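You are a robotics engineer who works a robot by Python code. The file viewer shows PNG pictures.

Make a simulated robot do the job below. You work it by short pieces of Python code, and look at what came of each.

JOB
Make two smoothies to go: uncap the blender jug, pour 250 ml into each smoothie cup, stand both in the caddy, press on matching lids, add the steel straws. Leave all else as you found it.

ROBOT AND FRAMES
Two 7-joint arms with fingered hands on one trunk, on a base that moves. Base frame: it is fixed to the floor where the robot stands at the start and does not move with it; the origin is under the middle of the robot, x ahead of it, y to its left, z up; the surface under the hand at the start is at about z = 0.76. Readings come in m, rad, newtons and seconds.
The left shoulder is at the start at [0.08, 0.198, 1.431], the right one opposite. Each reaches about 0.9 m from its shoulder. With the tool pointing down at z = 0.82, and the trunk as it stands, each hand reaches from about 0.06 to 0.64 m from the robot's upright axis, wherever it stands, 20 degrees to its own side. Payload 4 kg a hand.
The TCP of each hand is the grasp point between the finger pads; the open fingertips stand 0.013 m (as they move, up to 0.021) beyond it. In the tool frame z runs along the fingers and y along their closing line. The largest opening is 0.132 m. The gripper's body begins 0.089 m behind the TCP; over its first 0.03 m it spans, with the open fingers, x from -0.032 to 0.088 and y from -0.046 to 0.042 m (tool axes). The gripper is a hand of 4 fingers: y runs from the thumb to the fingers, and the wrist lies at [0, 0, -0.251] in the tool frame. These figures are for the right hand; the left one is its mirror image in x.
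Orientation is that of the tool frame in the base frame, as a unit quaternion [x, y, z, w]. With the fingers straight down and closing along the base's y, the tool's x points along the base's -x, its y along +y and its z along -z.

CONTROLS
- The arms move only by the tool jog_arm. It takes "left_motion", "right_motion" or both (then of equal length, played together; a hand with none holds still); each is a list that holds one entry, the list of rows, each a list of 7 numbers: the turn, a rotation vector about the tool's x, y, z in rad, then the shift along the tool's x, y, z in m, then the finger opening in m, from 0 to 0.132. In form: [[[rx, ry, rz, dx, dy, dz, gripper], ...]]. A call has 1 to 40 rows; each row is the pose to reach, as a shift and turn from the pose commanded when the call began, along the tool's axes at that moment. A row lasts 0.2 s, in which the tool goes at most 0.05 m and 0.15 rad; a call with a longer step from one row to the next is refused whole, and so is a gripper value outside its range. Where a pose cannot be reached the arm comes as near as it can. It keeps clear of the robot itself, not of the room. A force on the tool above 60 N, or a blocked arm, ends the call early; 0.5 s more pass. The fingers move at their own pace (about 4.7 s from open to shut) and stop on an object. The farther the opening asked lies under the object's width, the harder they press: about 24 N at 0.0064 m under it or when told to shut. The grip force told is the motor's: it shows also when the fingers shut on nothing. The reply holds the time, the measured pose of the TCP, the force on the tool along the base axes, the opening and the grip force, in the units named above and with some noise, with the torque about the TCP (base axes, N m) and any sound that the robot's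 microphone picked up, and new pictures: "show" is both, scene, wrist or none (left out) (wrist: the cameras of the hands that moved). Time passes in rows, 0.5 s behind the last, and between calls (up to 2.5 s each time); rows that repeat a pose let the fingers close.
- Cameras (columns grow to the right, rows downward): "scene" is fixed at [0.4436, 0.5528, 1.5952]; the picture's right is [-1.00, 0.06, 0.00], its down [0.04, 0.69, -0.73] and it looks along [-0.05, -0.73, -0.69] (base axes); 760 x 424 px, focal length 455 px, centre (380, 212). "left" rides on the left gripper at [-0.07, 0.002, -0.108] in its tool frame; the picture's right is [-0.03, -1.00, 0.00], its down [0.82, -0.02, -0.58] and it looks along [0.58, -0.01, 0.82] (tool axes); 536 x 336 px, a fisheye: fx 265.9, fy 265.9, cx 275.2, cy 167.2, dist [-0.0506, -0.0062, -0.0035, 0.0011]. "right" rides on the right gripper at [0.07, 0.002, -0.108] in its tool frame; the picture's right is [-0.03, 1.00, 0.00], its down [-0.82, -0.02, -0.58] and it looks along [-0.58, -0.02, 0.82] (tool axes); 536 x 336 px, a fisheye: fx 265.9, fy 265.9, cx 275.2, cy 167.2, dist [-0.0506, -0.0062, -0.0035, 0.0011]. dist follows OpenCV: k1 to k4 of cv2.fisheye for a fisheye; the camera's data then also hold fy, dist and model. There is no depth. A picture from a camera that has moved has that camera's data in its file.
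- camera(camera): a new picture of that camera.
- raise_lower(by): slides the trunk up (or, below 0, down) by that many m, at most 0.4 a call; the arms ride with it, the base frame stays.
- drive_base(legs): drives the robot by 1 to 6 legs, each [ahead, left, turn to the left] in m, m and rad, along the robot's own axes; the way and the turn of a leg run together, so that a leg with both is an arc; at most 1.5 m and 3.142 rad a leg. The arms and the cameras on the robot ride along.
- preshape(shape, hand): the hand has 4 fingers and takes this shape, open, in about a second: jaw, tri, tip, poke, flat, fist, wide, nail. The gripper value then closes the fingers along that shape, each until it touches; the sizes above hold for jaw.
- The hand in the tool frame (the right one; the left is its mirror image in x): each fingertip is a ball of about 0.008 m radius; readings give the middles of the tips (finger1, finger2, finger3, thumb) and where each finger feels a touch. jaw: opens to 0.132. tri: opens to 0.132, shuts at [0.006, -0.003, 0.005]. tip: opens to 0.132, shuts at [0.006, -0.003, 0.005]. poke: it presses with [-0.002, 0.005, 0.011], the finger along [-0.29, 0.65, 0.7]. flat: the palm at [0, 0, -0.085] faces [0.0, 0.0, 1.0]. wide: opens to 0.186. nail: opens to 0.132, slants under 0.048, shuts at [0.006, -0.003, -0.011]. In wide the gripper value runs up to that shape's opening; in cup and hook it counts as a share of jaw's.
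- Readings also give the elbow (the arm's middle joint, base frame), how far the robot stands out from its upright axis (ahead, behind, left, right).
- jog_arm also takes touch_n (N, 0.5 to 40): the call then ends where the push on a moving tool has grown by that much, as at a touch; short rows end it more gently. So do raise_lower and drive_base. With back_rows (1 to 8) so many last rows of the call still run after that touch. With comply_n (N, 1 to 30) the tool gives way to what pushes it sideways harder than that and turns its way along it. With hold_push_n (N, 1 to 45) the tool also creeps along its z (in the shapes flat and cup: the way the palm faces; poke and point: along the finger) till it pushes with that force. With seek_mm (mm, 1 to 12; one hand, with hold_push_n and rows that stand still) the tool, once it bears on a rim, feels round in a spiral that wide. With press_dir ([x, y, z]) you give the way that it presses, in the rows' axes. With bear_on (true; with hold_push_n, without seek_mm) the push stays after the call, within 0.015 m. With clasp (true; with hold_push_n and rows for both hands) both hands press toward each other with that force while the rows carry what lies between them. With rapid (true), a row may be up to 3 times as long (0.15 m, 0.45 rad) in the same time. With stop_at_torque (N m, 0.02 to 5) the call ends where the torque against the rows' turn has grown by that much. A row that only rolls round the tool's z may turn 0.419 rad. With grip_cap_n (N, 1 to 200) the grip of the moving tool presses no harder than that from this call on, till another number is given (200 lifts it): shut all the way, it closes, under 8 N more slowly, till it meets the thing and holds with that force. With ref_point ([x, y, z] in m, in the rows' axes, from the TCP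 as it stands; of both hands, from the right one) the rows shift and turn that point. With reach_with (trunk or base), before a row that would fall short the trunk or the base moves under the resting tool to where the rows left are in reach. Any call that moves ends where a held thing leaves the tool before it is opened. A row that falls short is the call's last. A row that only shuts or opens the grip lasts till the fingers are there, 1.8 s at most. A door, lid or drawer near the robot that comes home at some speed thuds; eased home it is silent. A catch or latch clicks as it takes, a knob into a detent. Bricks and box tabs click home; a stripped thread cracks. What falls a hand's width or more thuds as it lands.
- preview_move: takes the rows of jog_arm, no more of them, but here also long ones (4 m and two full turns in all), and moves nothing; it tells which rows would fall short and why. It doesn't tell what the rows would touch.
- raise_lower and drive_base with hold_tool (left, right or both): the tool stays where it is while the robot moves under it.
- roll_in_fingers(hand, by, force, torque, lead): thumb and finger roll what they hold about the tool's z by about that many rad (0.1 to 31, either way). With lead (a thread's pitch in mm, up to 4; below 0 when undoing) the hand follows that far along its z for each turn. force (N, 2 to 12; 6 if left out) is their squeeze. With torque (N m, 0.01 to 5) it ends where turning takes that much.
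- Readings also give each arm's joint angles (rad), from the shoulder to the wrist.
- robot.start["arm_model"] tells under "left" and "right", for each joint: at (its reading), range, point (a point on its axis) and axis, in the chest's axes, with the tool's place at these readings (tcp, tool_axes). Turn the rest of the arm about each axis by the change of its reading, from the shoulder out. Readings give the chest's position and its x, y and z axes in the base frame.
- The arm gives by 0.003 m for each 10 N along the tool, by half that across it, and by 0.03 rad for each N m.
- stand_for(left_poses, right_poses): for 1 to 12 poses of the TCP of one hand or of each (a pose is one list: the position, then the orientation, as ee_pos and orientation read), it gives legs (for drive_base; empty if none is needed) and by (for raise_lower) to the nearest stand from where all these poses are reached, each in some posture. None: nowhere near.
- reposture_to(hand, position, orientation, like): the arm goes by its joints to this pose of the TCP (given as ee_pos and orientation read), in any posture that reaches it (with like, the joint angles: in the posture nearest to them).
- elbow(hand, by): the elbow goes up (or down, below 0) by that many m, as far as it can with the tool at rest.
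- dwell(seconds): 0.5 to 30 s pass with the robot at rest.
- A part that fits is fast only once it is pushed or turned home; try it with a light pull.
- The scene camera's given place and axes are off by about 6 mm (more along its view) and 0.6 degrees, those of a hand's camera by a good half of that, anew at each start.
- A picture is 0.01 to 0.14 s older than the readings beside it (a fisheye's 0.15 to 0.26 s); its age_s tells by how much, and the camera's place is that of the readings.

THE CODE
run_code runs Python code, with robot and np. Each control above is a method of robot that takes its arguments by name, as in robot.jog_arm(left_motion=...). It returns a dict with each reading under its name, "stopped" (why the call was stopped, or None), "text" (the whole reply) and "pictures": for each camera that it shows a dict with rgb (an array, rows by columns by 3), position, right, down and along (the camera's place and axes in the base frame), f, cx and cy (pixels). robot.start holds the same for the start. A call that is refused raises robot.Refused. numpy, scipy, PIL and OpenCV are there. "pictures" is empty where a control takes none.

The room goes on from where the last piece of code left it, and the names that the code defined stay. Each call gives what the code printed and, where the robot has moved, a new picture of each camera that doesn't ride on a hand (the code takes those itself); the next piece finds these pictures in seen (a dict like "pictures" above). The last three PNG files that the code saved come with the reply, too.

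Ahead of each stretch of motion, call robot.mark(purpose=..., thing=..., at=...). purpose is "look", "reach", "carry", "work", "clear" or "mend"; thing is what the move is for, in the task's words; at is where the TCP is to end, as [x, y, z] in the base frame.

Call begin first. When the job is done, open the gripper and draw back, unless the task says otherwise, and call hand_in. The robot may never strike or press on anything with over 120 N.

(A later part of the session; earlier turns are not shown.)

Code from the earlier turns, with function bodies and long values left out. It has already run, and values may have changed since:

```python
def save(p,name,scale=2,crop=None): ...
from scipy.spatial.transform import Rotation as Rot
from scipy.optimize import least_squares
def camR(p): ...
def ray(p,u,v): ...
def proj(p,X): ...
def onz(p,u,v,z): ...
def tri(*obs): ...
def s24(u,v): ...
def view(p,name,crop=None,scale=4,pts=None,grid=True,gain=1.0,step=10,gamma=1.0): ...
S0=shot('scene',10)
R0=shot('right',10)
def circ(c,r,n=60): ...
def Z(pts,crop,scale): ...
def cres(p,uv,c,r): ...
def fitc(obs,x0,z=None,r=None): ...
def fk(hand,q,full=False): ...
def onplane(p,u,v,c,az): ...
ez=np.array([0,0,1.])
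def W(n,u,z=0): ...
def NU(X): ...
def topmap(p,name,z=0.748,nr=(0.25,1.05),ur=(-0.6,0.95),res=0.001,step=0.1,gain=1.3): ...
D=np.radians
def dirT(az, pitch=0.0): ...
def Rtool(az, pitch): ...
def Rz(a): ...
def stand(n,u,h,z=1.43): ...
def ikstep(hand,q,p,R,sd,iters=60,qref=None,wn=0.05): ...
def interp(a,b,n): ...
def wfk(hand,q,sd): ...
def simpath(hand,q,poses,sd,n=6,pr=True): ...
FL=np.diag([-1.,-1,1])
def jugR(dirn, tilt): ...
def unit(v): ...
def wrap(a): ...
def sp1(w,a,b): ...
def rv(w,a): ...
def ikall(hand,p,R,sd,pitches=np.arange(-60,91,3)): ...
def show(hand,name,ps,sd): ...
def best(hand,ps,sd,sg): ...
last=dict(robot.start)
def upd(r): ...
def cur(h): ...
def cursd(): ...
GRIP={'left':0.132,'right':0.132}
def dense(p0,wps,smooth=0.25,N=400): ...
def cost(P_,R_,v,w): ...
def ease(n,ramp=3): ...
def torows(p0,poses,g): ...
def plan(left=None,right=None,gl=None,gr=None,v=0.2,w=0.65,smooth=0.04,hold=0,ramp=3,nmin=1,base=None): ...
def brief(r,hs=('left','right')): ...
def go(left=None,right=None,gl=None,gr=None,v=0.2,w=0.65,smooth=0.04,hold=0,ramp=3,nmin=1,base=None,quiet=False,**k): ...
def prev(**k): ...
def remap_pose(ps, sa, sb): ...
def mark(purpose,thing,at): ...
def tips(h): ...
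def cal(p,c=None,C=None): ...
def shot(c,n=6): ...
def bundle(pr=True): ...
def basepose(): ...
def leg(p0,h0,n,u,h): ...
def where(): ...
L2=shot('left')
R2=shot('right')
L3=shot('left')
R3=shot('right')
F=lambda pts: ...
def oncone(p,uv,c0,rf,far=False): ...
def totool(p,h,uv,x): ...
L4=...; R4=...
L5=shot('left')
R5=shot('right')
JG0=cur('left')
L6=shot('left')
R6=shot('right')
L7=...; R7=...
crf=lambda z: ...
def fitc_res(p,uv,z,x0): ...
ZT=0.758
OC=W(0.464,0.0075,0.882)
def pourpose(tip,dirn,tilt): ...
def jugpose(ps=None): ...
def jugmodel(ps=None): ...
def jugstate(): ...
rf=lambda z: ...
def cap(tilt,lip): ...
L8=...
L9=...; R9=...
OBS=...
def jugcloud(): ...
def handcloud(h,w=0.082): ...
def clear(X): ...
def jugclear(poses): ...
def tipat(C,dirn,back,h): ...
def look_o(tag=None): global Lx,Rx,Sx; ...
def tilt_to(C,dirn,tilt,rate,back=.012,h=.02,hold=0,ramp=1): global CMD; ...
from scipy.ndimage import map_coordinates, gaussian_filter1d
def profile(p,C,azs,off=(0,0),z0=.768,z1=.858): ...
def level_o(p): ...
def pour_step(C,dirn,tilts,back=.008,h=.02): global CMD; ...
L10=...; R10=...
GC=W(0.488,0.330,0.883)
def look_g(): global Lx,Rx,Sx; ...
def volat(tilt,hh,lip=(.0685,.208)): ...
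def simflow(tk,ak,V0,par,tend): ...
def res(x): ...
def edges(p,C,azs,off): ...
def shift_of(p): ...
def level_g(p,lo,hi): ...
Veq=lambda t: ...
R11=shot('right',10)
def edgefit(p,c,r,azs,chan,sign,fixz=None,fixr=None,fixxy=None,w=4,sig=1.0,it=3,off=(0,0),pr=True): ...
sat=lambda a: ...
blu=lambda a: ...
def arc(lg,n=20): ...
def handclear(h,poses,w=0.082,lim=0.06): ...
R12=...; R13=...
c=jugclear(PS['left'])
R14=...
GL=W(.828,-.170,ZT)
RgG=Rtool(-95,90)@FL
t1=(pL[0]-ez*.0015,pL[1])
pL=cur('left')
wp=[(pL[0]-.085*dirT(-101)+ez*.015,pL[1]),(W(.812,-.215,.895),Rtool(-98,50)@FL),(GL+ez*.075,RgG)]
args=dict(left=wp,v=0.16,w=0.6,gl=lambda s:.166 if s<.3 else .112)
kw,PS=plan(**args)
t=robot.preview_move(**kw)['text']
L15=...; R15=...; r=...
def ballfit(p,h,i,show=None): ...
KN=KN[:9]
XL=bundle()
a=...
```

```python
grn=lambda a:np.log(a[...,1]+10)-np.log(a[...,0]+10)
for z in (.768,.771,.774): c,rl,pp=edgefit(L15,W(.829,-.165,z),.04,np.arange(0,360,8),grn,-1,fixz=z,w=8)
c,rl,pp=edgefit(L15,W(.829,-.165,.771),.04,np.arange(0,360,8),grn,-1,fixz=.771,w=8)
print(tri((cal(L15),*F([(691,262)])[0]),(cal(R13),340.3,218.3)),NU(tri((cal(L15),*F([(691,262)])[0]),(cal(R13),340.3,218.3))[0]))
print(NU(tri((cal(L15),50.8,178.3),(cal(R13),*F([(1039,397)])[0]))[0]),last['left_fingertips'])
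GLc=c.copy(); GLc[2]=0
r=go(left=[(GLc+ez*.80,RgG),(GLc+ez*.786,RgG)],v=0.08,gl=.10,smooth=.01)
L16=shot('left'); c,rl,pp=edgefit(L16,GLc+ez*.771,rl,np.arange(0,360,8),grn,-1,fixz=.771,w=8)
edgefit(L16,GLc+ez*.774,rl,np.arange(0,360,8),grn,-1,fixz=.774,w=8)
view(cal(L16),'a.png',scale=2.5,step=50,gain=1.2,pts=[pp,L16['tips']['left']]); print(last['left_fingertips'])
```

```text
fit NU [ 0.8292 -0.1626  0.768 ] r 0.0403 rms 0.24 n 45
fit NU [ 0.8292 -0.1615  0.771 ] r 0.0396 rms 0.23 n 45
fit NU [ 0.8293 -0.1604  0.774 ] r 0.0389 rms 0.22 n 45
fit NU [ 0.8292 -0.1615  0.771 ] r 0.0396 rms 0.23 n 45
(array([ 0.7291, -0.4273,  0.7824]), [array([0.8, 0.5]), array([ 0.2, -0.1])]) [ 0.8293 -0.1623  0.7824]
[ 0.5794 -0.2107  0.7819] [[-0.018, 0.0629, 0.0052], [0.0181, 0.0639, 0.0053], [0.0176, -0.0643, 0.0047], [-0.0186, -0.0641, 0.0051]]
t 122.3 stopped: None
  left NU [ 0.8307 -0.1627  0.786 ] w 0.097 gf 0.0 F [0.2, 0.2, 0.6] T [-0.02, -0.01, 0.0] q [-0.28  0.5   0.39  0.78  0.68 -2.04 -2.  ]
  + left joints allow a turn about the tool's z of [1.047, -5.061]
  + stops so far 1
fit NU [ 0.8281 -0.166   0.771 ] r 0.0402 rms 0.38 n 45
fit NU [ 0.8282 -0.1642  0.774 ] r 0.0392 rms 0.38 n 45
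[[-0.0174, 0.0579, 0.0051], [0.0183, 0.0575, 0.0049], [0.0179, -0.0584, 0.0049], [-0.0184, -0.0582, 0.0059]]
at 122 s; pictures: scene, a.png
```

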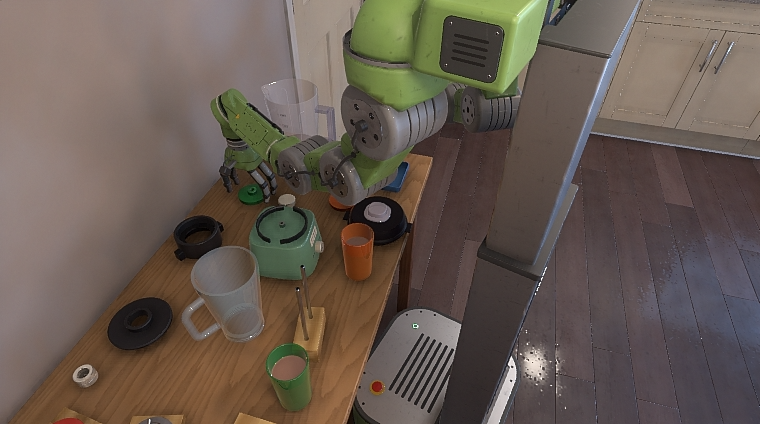

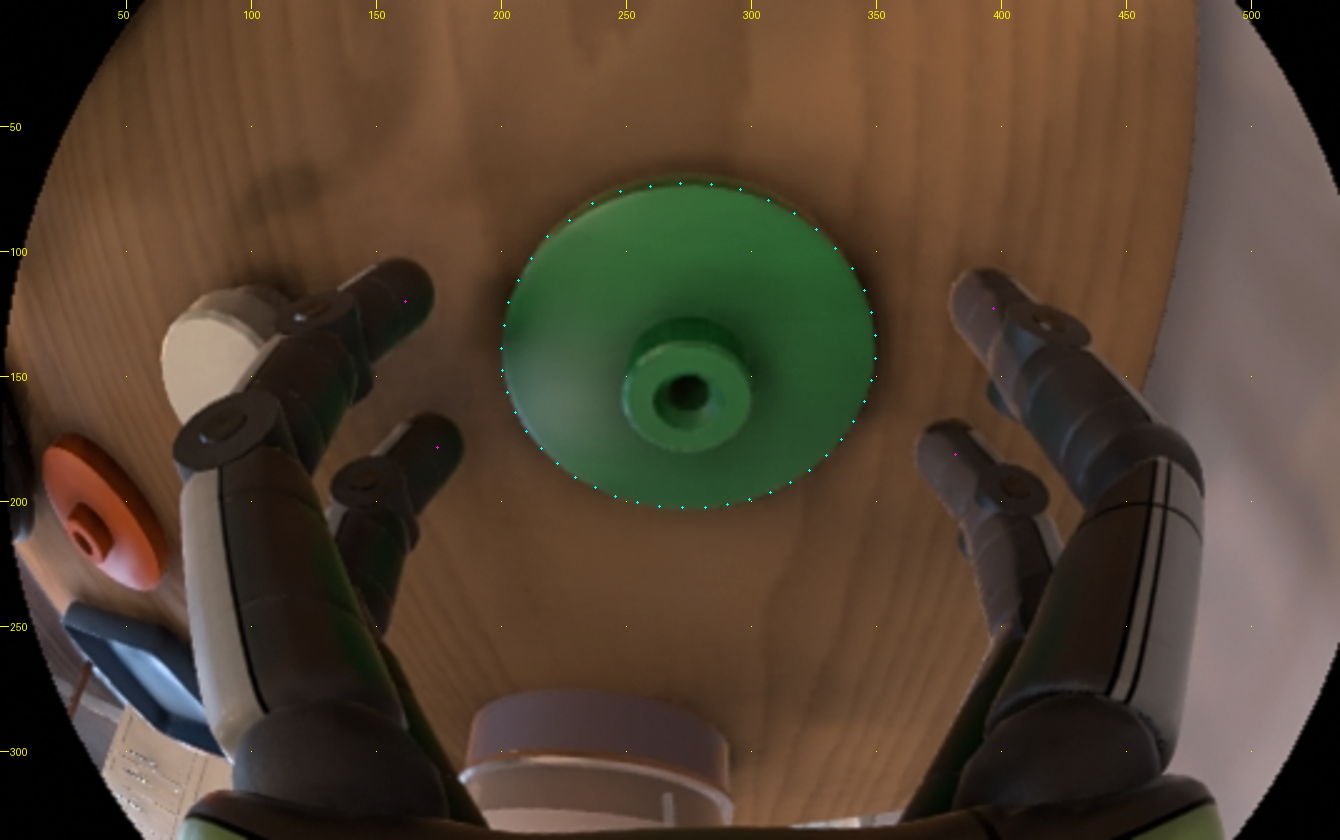

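```python
tg=(W(.8288,-.1637,.769),RgG)
r=go(left=[(W(.8288,-.1637,.779),RgG),tg],v=0.012,ramp=1,smooth=0,touch_n=2.5)
print(r['text'][-300:])
```

```text
t 124.3 stopped: stopped in row 8 (left hand): the force on the tool changed by as much as was asked; the commanded pose now lies on the row's line, as far along as the tool got
  left NU [ 0.8295 -0.1643  0.7736] w 0.0969 gf 0.0 F [-0.1, -0.5, -0.2] T [0.03, 0.08, -0.01] q [-0.29  0.51  0.36  0.76  0.66 -2.   -2.02]
  + left joints allow a turn about the tool's z of [0.873, -5.061]
  + stops so far 1
  + stopped in row 8 (left hand) the force on the tool changed by as much as was asked; the commanded pose now lies on the row's line, as far along as the tool got
ition: [0.2073, -0.1281, 1.2691]
chest axes: [[0.8262, -0.5634, -0.0024], [0.5634, 0.8262, 0.0012], [0.0013, -0.0023, 1.0]]
stops so far: 1
stopped in row 8 (left hand): the force on the tool changed by as much as was asked; the commanded pose now lies on the row's line, as far along as the tool got
at 124 s; pictures: scene
```

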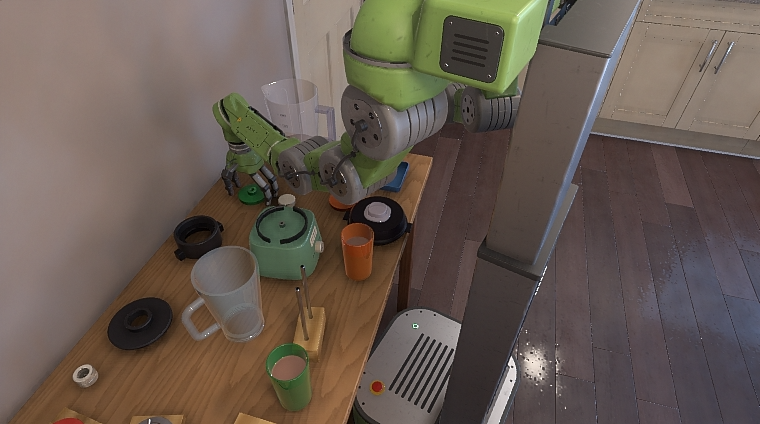

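```python
ZT=0.760
r=upd(robot.jog_arm(left_motion=[[[0,0,0,0,0,0,0.055]]])); GRIP['left']=0.055; brief(r,['left']); print(last['left_fingertips'])
GLG=cur('left'); L17=shot('left')
if last['left_gripper_force']>10:
    mark('carry','green lid',W(.505,.59,.90))
    r=go(left=[(GLG[0]+ez*.05,GLG[1])],v=0.08,ramp=2)
L18=shot('left')
view(cal(L17),'a.png',(120,50,420,250),4,step=50,gain=1.3);view(cal(L18),'b.png',(120,50,420,250),4,step=50,gain=1.3)
```

```text
t 126.5 stopped: None
  left NU [ 0.8298 -0.1643  0.7741] w 0.0633 gf 24.2 F [-0.8, 0.1, 2.2] T [-0.02, 0.08, -0.01] q [-0.29  0.51  0.36  0.76  0.66 -2.   -2.02]
  + left_mean force [-0.17, 0.11, 1.17]
  + left_touch [[-0.0168, 0.0338, 0.0057], [0.0165, 0.0351, 0.0051], [0.0174, -0.0359, 0.0057], [-0.018, -0.036, 0.0053]]
  + right_mean force [0.05, 0.04, -0.03]
  + left joints allow a turn about the tool's z of [0.873, -5.061]
  + stops so far 1
[[-0.0183, 0.0379, 0.0053], [0.0175, 0.0407, 0.0048], [0.0182, -0.0413, 0.0036], [-0.0196, -0.0396, 0.0048]]
t 128.0 stopped: None
  left NU [ 0.829  -0.1651  0.8226] w 0.0633 gf 23.6 F [-0.3, 0.4, -1.0] T [0.02, 0.0, 0.02] q [-0.29  0.47  0.5   0.79  0.77 -2.18 -1.91]
  + left_touch [[-0.0165, 0.0337, 0.0054], [0.0179, 0.0347, 0.0056], [0.0169, -0.0361, 0.0063], [-0.0189, -0.0362, 0.0045]]
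  + left joints allow a turn about the tool's z of [1.047, -5.061]
  + stops so far 1
at 128 s; pictures: scene, a.png, b.png
```

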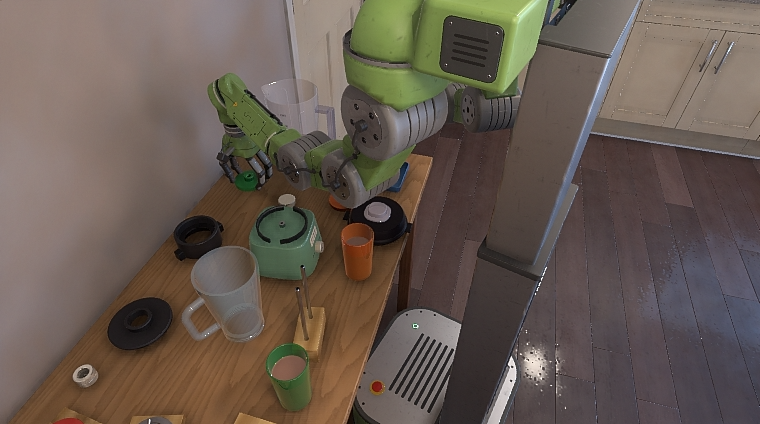

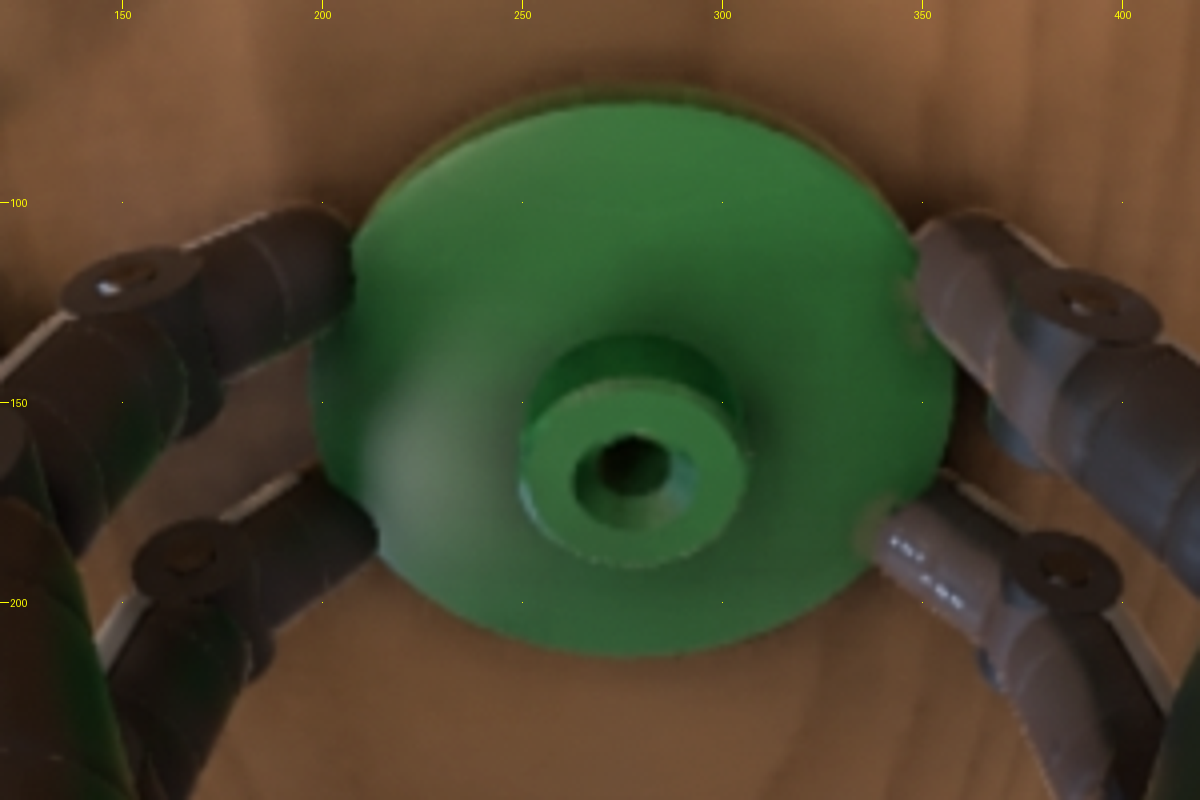

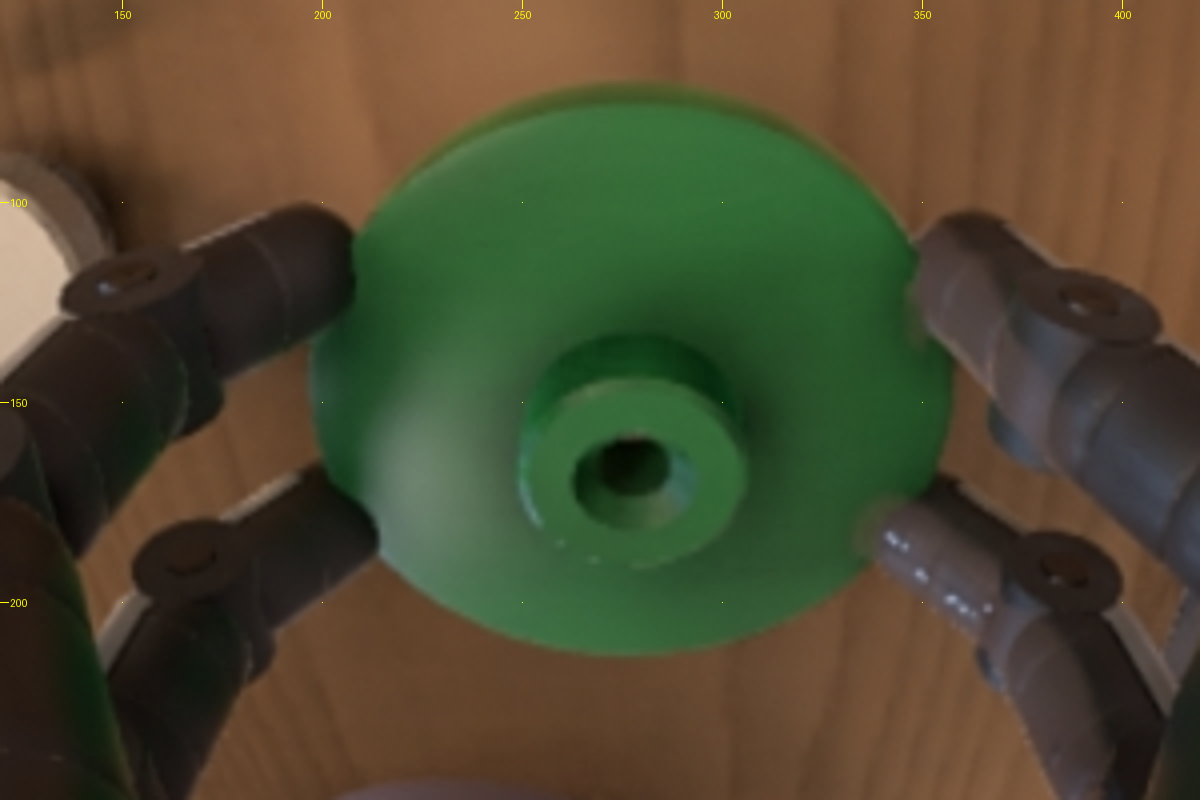

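```python
R12c=cal(R12); Sc=cal(S0); ZZ=lambda pts:Z(pts,(300,110),7)
print('base corner',NU(onz(R12c,*ZZ([(586,294)])[0],ZT)),NU(onz(R12c,*ZZ([(512,330)])[0],ZT)),NU(onz(R12c,*ZZ([(722,470)])[0],ZT)),NU(onz(cal(R0),508.5,195,ZT)),NU(onz(cal(R0),530,208,ZT)))
for z in (.80,.805,.81,.815,.82): print(z,'top corner',NU(onz(R12c,*ZZ([(620,403)])[0],z)),'far corner S',NU(onz(Sc,*s24(575,993),z)))
h2=ZZ([(550,718),(575,735),(620,738),(680,718),(720,685),(727,662),(700,647),(650,648),(600,665)])
h1=ZZ([(572,510),(605,518),(628,545),(615,575),(592,590)])
for z in (.805,.81,.815):
    c,r_,e=fitc([(R12c,h2)],[*W(.5,.6)[:2],z,.035],z=z); c1,r1,e1=fitc([(R12c,h1)],[*W(.5,.49)[:2],z,.035],z=z,r=r_); print(NU(c),r_,e,NU(c1),e1)
jar=F([(447,620),(480,648),(560,665),(630,660),(658,640),(620,612),(550,597),(480,598)]); jarS=np.array([s24(*a) for a in [(459,660),(480,700),(530,711),(590,680),(622,635),(600,598),(550,590),(490,612)]])
c,r_,e=fitc([(cal(R10),jar),(Sc,jarS)],[*W(.66,.21)[:2],.95,.065]); print('jar',NU(c),r_,e)
```

```text
base corner [0.4524 0.4033 0.76  ] [0.4753 0.4034 0.76  ] [0.4503 0.5158 0.76  ] [0.4532 0.4078 0.76  ] [0.4537 0.6305 0.76  ]
0.8 top corner [0.4507 0.3967 0.8   ] far corner S [0.5568 0.4014 0.8   ]
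0.805 top corner [0.449  0.3891 0.805 ] far corner S [0.5548 0.403  0.805 ]
0.81 top corner [0.4474 0.3815 0.81  ] far corner S [0.5528 0.4047 0.81  ]
0.815 top corner [0.4457 0.374  0.815 ] far corner S [0.5509 0.4063 0.815 ]
0.82 top corner [0.4441 0.3664 0.82  ] far corner S [0.5489 0.4079 0.82  ]
[0.5053 0.612  0.805 ] 0.0672 3.97 [0.5407 0.435  0.805 ] 1.5
[0.5003 0.5374 0.81  ] 0.03 0.16 [0.4532 0.443  0.81  ] 2.8
[0.5    0.5932 0.815 ] 0.0695 3.97 [0.5388 0.4168 0.815 ] 1.59
jar [0.6517 0.2178 0.9452] 0.0595 0.86
at 128 s; pictures: none, as the robot has not moved
```

```python
for z in (.795,.798):
    c,r_,e=fitc([(R12c,h2)],[*W(.505,.56)[:2],z,.031],z=z); c1,r1,e1=fitc([(R12c,h1)],[*W(.505,.456)[:2],z,.031],z=z,r=r_); print(NU(c),r_,e,NU(c1),e1)
OBS['jar']=(W(.655,.217,.95),.063); OBS['caddy1']=(W(.505,.458,.80),.075); OBS['caddy2']=(W(.505,.57,.80),.075)
r=upd(robot.raise_lower(by=0.155)); where()
sdC=stand(.12,.335,0,cursd()[0][2]); parkL=remap_pose((W(.51,.725,1.0),Rtool(-80,88)@FL),sdC,cursd())
pL=cur('left'); wp=[(W(.80,-.03,1.0),Rtool(-95,88)@FL),parkL]
kw,PS=plan(left=wp,v=0.22); t=robot.preview_move(**kw)['text']; c=handclear('left',PS['left'],.055); print(t,c)
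simpath('left',np.array(last['left_joint angles']),wp,cursd())
lg=leg(cursd()[0][:2],basepose()[1],0.12,0.33,0)
print(handclear('left',[remap_pose(parkL,cursd(),s) for s in arc(lg)],.055),handclear('right',[remap_pose(cur('right'),cursd(),s) for s in arc(lg)],.093))
if 'fall short' not in t and min(list(c.values())+[1])>.025:
    r=go(left=wp,v=0.22)
    if not r['stopped']:
        mark('reach','orange cup',OC-ez*.015)
        r=upd(robot.drive_base(legs=[lg])); brief(r); where()
        L19=shot('left');R19=shot('right');S19=shot('scene')
        pts=[circ(W(.505,.456,.797),.0315,30),circ(W(.505,.565,.797),.0315,30),circ(OC,.0357,30),circ(GC,.0357,30)]
        view(cal(L19),'a.png',scale=2.5,step=50,gain=1.2,pts=pts);view(cal(R19),'b.png',scale=2.5,step=50,gain=1.2,pts=pts)
```

```text
[0.5085 0.5697 0.795 ] 0.0319 0.16 [0.5071 0.4618 0.795 ] 0.27
[0.5069 0.5633 0.798 ] 0.0315 0.16 [0.5055 0.4566 0.798 ] 0.27
chest NU [ 0.2381 -0.0525  1.4212] heading -15.0 [0.2071, -0.1282, -0.599]
every row is in reach
left fingertips at the last pose, as now bent (base frame): [[0.723, 0.007, 0.996], [0.706, -0.025, 0.997], [0.78, -0.058, 0.996], [0.795, -0.024, 0.995]] {'jar': 0.037}
l [ 0.8  -0.03  1.  ] q [-0.05  0.04  0.86  1.04  1.02 -2.5  -1.92] err 0.000 0.000 elb [0.52 0.07 1.18] wr [ 0.8  -0.02  1.25]
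l [0.715 0.224 0.999] q [ 0.58 -0.33  0.99  1.35  1.23 -2.75 -2.33] err 0.000 0.000 elb [0.44 0.14 1.15] wr [0.72 0.23 1.25]
{'jar': 0.037} {}
t 133.6 stopped: None
  left NU [0.7168 0.2243 1.0006] w 0.0633 gf 23.4 F [0.6, 0.5, 0.5] T [0.0, 0.0, 0.02] q [ 0.57 -0.36  1.05  1.3   1.15 -2.67 -2.41]
  + left_touch [[-0.017, 0.0334, 0.0054], [0.0173, 0.035, 0.0048], [0.0169, -0.0361, 0.0059], [-0.0185, -0.0354, 0.005]]
  + left joints allow a turn about the tool's z of [0.698, -5.76]
  + stops so far 1
t 136.8 stopped: None
  left NU [0.5076 0.7231 1.001 ] w 0.0633 gf 23.5 F [-0.3, 0.0, -0.6] T [-0.01, -0.03, 0.01] q [ 0.57 -0.36  1.05  1.3   1.15 -2.67 -2.41]
  right NU [ 0.5283 -0.0847  1.051 ] w 0.1536 gf 0.1 F [0.5, 0.8, 0.1] T [-0.02, 0.0, -0.04] q [ 0.79 -0.32  1.22  1.12  1.51 -2.71 -1.92]
  + left_touch [[-0.0174, 0.0338, 0.0056], [0.0176, 0.0349, 0.0045], [0.0172, -0.0363, 0.0059], [-0.0173, -0.0357, 0.0049]]
  + stops so far 1
chest NU [0.1185 0.3299 1.4275] heading 0.3 [0.2209, 0.271, -0.331]
at 137 s; pictures: scene, a.png, b.png
```

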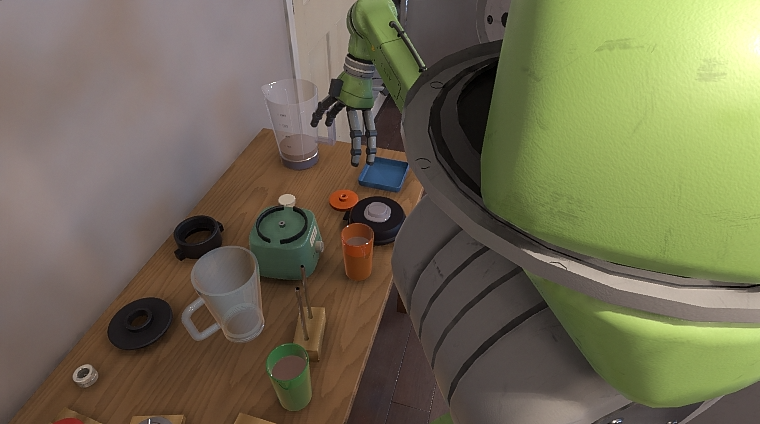

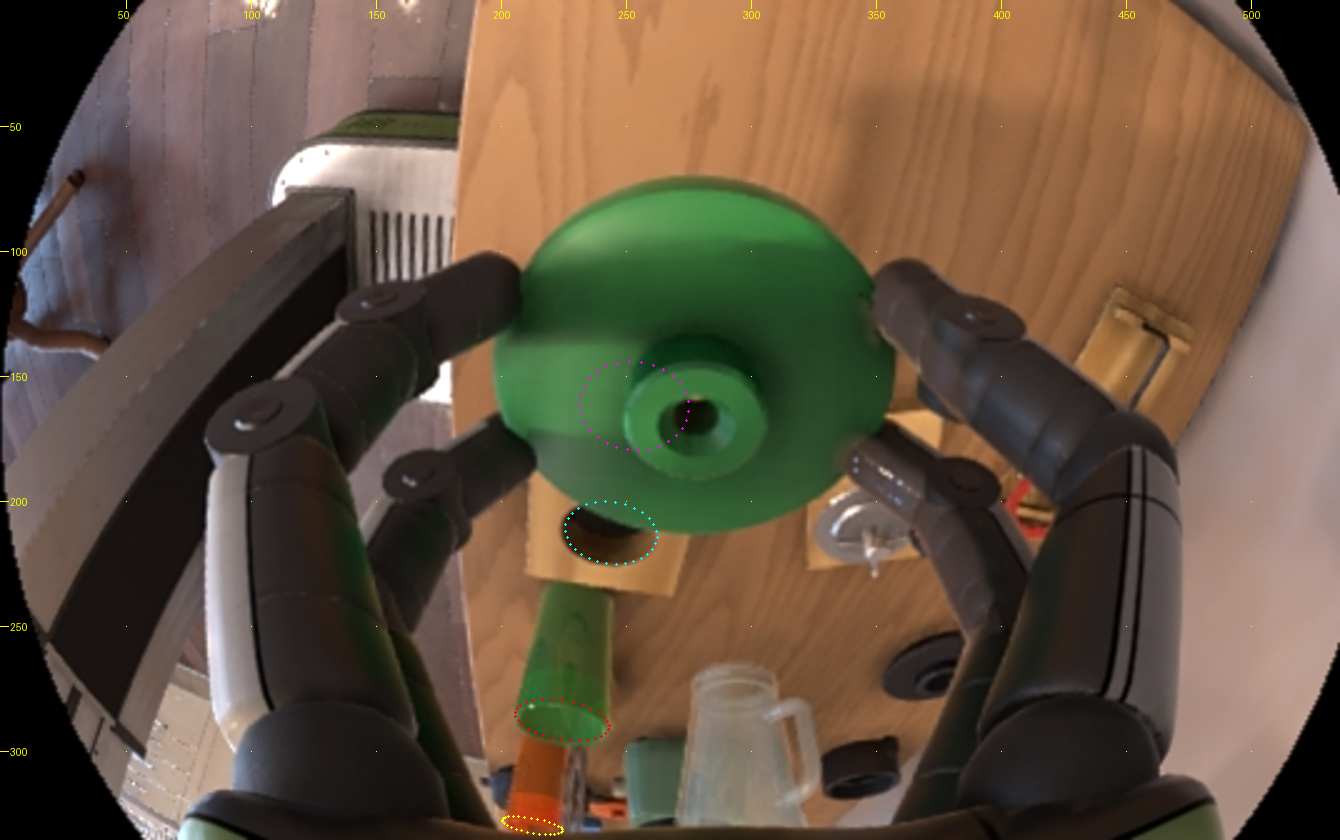

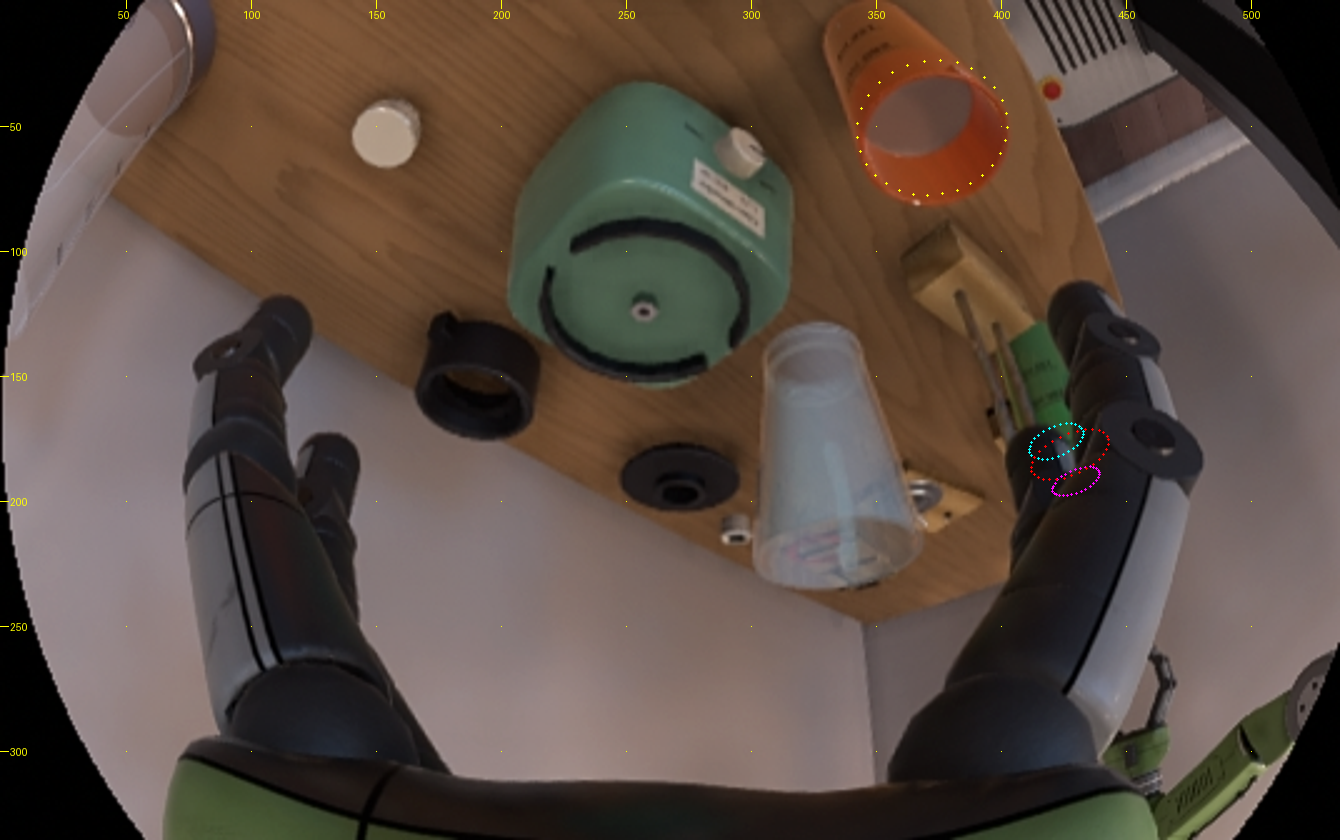

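```python
RC=Rtool(20,90); OC=W(.466,.011,.885)
wp=[(OC+ez*.07+W(.005,-.01),Rtool(24,88)),(OC+ez*.025,RC)]
kw,PS=plan(right=wp,v=0.18,gr=.10); t=robot.preview_move(**kw)['text']; print(t,handclear('right',PS['right'],.075))
if 'fall short' not in t:
    r=go(right=wp,v=0.18,gr=.10)
    R20=shot('right')
    c1,r1,p1=edgefit(R20,OC,.0357,np.arange(-80,125,5),sat,-1,fixz=.885,w=8)
    c1b,r1b,_=edgefit(R20,OC,.0357,np.arange(-80,125,5),sat,-1,fixr=.0357,w=8)
    view(cal(R20),'a.png',scale=2.5,step=50,gain=1.3,pts=[p1,circ([*c1[:2],ZT],.0292)])
```

```text
every row is in reach
right fingertips at the last pose, as now bent (base frame): [[0.424, -0.062, 0.911], [0.46, -0.061, 0.911], [0.462, -0.229, 0.91], [0.425, -0.23, 0.911]] {'ocup': 0.043, 'blender': 0.043}
t 139.8 stopped: None
  right NU [0.4672 0.0096 0.9123] w 0.0973 gf 0.0 F [0.0, 0.3, 0.2] T [-0.03, 0.03, 0.01] q [ 0.44 -0.63  0.95  1.44  0.77 -2.18 -1.59]
  + left_touch [[-0.0176, 0.0337, 0.0052], [0.0171, 0.0354, 0.0051], [0.0168, -0.0362, 0.0069], [-0.0168, -0.0362, 0.0053]]
  + right joints allow a turn about the tool's z of [1.92, -1.571]
  + stops so far 1
fit NU [0.4649 0.0093 0.885 ] r 0.0357 rms 0.40 n 41
fit NU [0.4648 0.0093 0.8851] r 0.0357 rms 0.40 n 41
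at 140 s; pictures: scene, a.png
```

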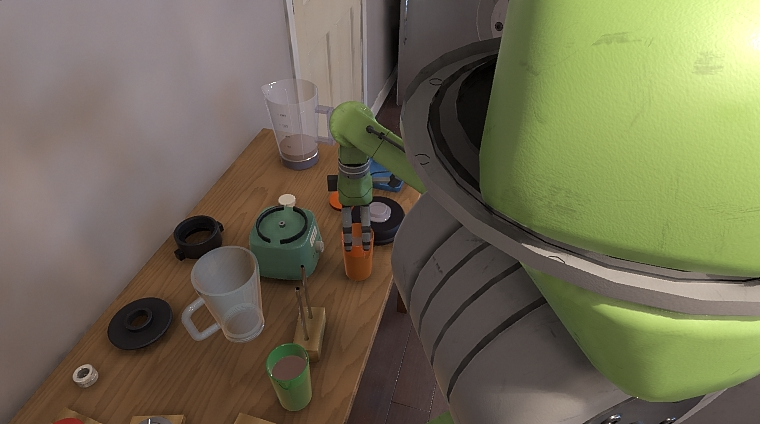

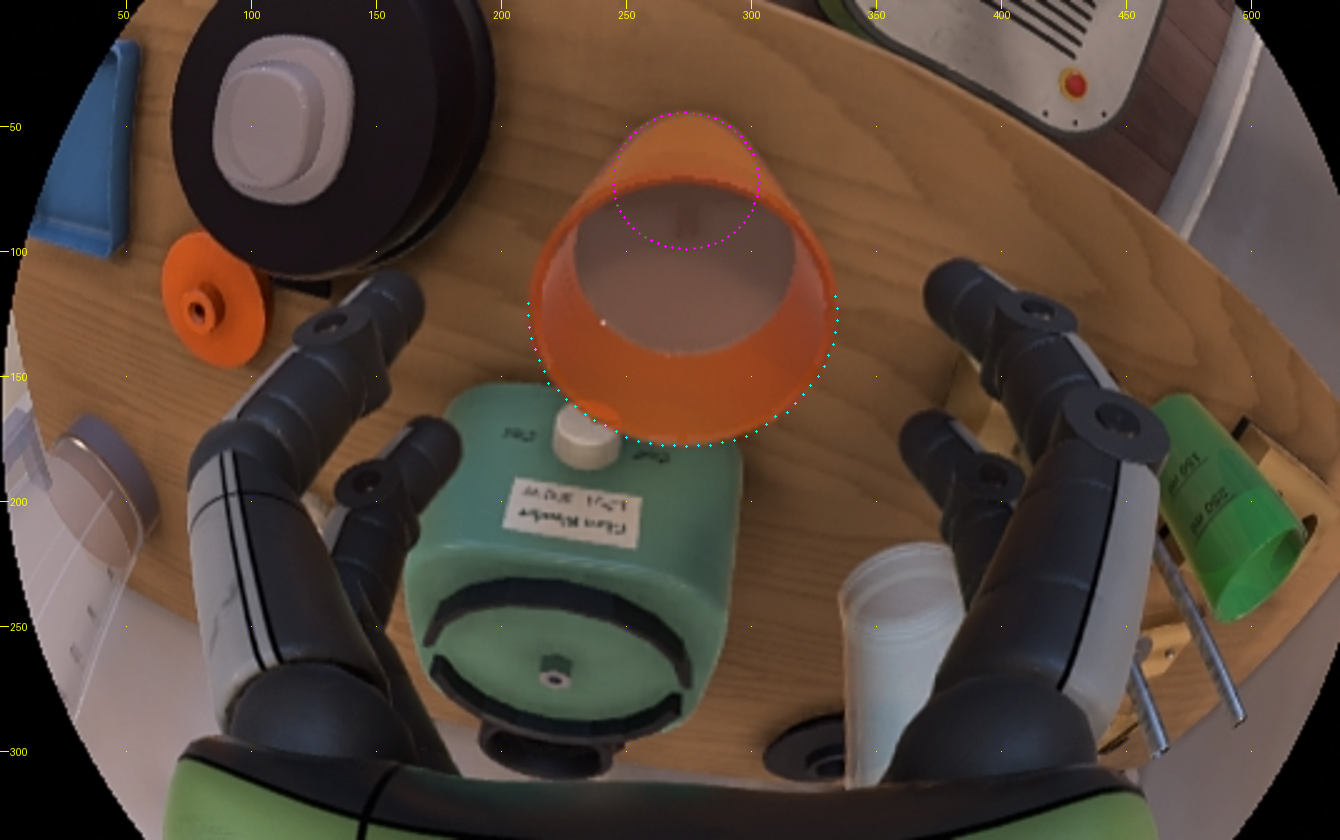

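```python
MOUNT={}
for h,ps in (('left',[L2,L3,L4,L5,L6,L7,L8,L9,L10,L15,L16,L17,L18,L19]),('right',[R2,R3,R4,R5,R6,R7,R9,R10,R11,R12,R13,R14,R15,R19,R20])):
    Rm=Rot.from_matrix([p['pose'][h][1].T@camR(p) for p in ps]); tm=np.array([p['pose'][h][1].T@(p['position']-p['pose'][h][0]) for p in ps])
    MOUNT[h]=(tm.mean(0),Rm.mean().as_matrix()); print(h,tm.mean(0),tm.std(0),np.degrees((Rm*Rm.mean().inv()).magnitude()).mean())
def campose(p):
    t,R=MOUNT[p['cam']]; Rt_=camR(p)@R.T; return p['position']-Rt_@t,Rt_
def sync(p):  # take the hand's pose from the same reading as the picture
    P0,R_=campose(p); h=p['cam']; last[h+'_ee_pos']=list(P0); last[h+'_orientation']=list(Rot.from_matrix(R_).as_quat())
edgefit(R20,c1-ez*.039,.031,np.arange(-60,100,5),blu,-1,fixxy=c1,w=6)
sync(R20); OC=c1.copy()
r=go(right=[(OC-ez*.017,RC)],v=0.08,gr=.088)
r=upd(robot.jog_arm(right_motion=[[[0,0,0,0,0,0,0.04]]],grip_cap_n=16)); GRIP['right']=0.04; brief(r,['right'])
R21=shot('right'); OCG=campose(R21)
view(cal(R21),'a.png',scale=2.5,step=50,gain=1.3,pts=[circ(OC,.0357),circ([*OC[:2],ZT],.0292)])
```

```text
left [-0.0695  0.0024 -0.1078] [0.0009 0.0007 0.0006] 0.11704352194661656
right [ 0.071   0.0035 -0.1079] [0.001  0.0009 0.001 ] 0.10176360538395118
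fit NU [0.4649 0.0093 0.8468] r 0.0310 rms 0.25 n 32
t 141.1 stopped: None
  right NU [0.4645 0.0086 0.8665] w 0.0853 gf 0.0 F [-0.5, -0.2, -1.1] T [-0.05, -0.04, 0.01] q [ 0.44 -0.57  0.83  1.39  0.67 -2.01 -1.69]
  + left_touch [[-0.0168, 0.0343, 0.0053], [0.0164, 0.0351, 0.0049], [0.0173, -0.0363, 0.0059], [-0.0181, -0.0351, 0.0045]]
  + right joints allow a turn about the tool's z of [3.665, -1.396]
  + stops so far 1
t 142.6 stopped: None
  right NU [0.4644 0.0089 0.866 ] w 0.0545 gf 16.2 F [0.1, -0.2, 0.0] T [0.01, -0.02, -0.02] q [ 0.44 -0.57  0.82  1.39  0.67 -2.01 -1.69]
  + left_mean force [0.01, -0.15, -0.23]
  + left_touch [[-0.0173, 0.0339, 0.0046], [0.0171, 0.0347, 0.0052], [0.0166, -0.0365, 0.0061], [-0.0186, -0.0353, 0.0051]]
  + right_mean force [-0.02, 0.4, -0.16]
  + right_touch [[0.0169, 0.0301, 0.0051], [-0.0168, 0.0298, 0.0048], [-0.0162, -0.0308, 0.0054], [0.018, -0.03, 0.0044]]
  + right joints allow a turn about the tool's z of [3.665, -1.396]
  + stops so far 1
at 143 s; pictures: scene, a.png
```

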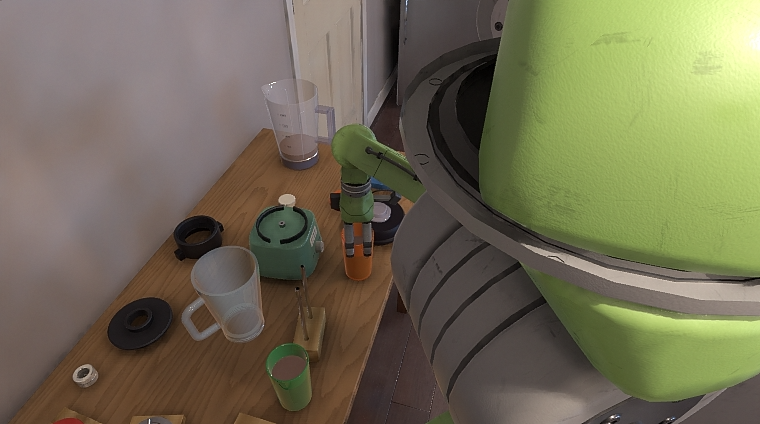

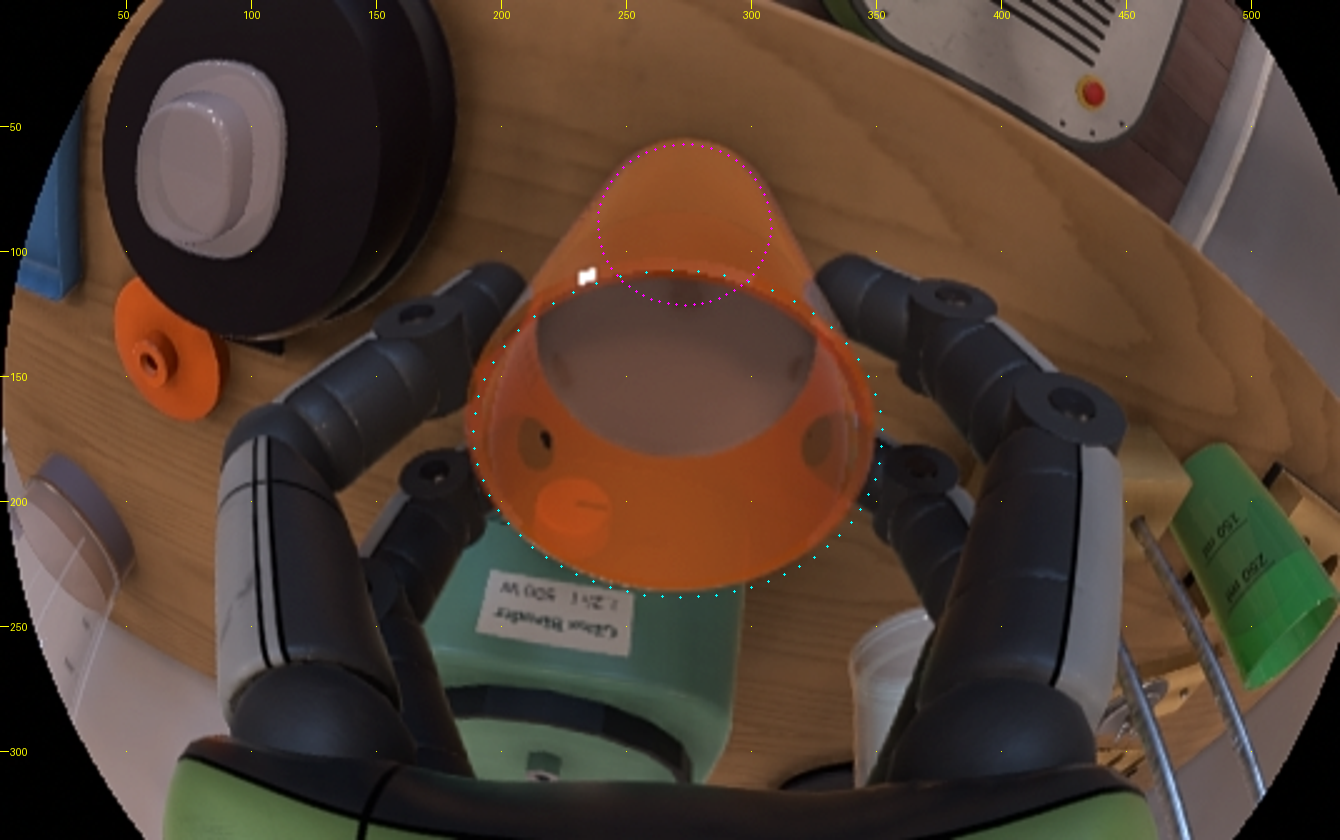

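```python
H1=W(.504,.458,.797); H2_=W(.505,.565,.797)
dz=OCG[0][2]-ZT; print(dz)
def cupclear(poses,skip):
    CC=np.concatenate([circ([0,0,z-dz],.0292+z*.052,24) for z in np.linspace(0,.125,6)])
    cl=[clear(np.r_[p+CC,p+handcloud('right',.052)@R.T]) for p,R in poses]; return {k:round(float(min(c_[k] for c_ in cl)),3) for k in cl[0] if k not in skip and min(c_[k] for c_ in cl)<.05}
OBS['block1']=(W(.511,.185,.806),.035); OBS['block2']=(W(.5,.235,.806),.035); OBS['gcup']=(W(.488,.33,.885),.0365)
wp=[(W(.463,.013,ZT+dz+.025),RC),(W(.435,.10,ZT+dz+.03),RC),(W(.42,.19,ZT+dz+.035),RC),(W(.39,.29,ZT+dz+.05),RC),(W(.39,.37,ZT+dz+.065),RC),(W(.45,.44,ZT+dz+.07),RC),(H1+ez*(dz+.03),RC),(H1+ez*(dz+.012),RC)]
args=dict(right=wp,v=0.13,ramp=4,smooth=.03)
kw,PS=plan(**args); t=robot.preview_move(**kw)['text']; c=cupclear(PS['right'],('ocup','table')); print(t,c,len(PS['right']))
if 'fall short' not in t and min(v for k,v in c.items() if 'caddy' not in k)>.018:
    mark('carry','orange cup',W(.504,.458,ZT+dz+.005))
    r=go(**args)
    R22=shot('right');L22=shot('left')
    cb=campose(R22)[0]-ez*dz
    pts=[circ(H1,.0315,40),circ(H2_,.0315,40),circ(cb,.0292,40)]
    view(cal(R22),'a.png',(180,0,480,200),5,step=20,gain=1.3,pts=pts); view(cal(L22),'b.png',(180,170,300,300),7,gain=1.2,pts=pts)
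```

```text
0.10429726302142428
every row is in reach
right fingertips at the last pose, as now bent (base frame): [[0.608, 0.3, 0.907], [0.644, 0.301, 0.907], [0.645, 0.231, 0.908], [0.608, 0.231, 0.908]] {'gcup': 0.029, 'straw1': 0.049, 'blender': 0.043, 'juglid': 0.048, 'caddy1': 0.009, 'caddy2': 0.012, 'block1': 0.025, 'block2': 0.026} 25
t 144.8 stopped: stopped in row 7 (right hand): the arm was blocked (upper arm on the robot's body); the commanded pose is now the measured one
  right NU [0.4468 0.0631 0.8912] w 0.0545 gf 16.4 F [-0.2, 0.4, -3.4] T [-0.02, 0.03, -0.02] q [ 0.28 -0.75  0.92  1.52  0.7  -2.08 -1.49]
  + left_touch [[-0.0172, 0.0341, 0.0051], [0.017, 0.0348, 0.0054], [0.0164, -0.0355, 0.0056], [-0.0183, -0.0343, 0.0049]]
  + right_touch [[0.0157, 0.0303, 0.0052], [-0.0163, 0.0297, 0.0047], [-0.0161, -0.0307, 0.0045], [0.0174, -0.0297, 0.0053]]
  + right joints allow a turn about the tool's z of [0.0, -1.571]
  + the right upper arm leant on something, up to 50 N 
  + hardest press of base, trunk or arm so far 45 N
  + stops so far 2
  + stopped in row 7 (right hand) the arm was blocked (upper arm on the robot's body); the commanded pose is now the measured one
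at 145 s; hardest press of base, trunk or arm so far: 45 N; pictures: scene, a.png, b.png
```

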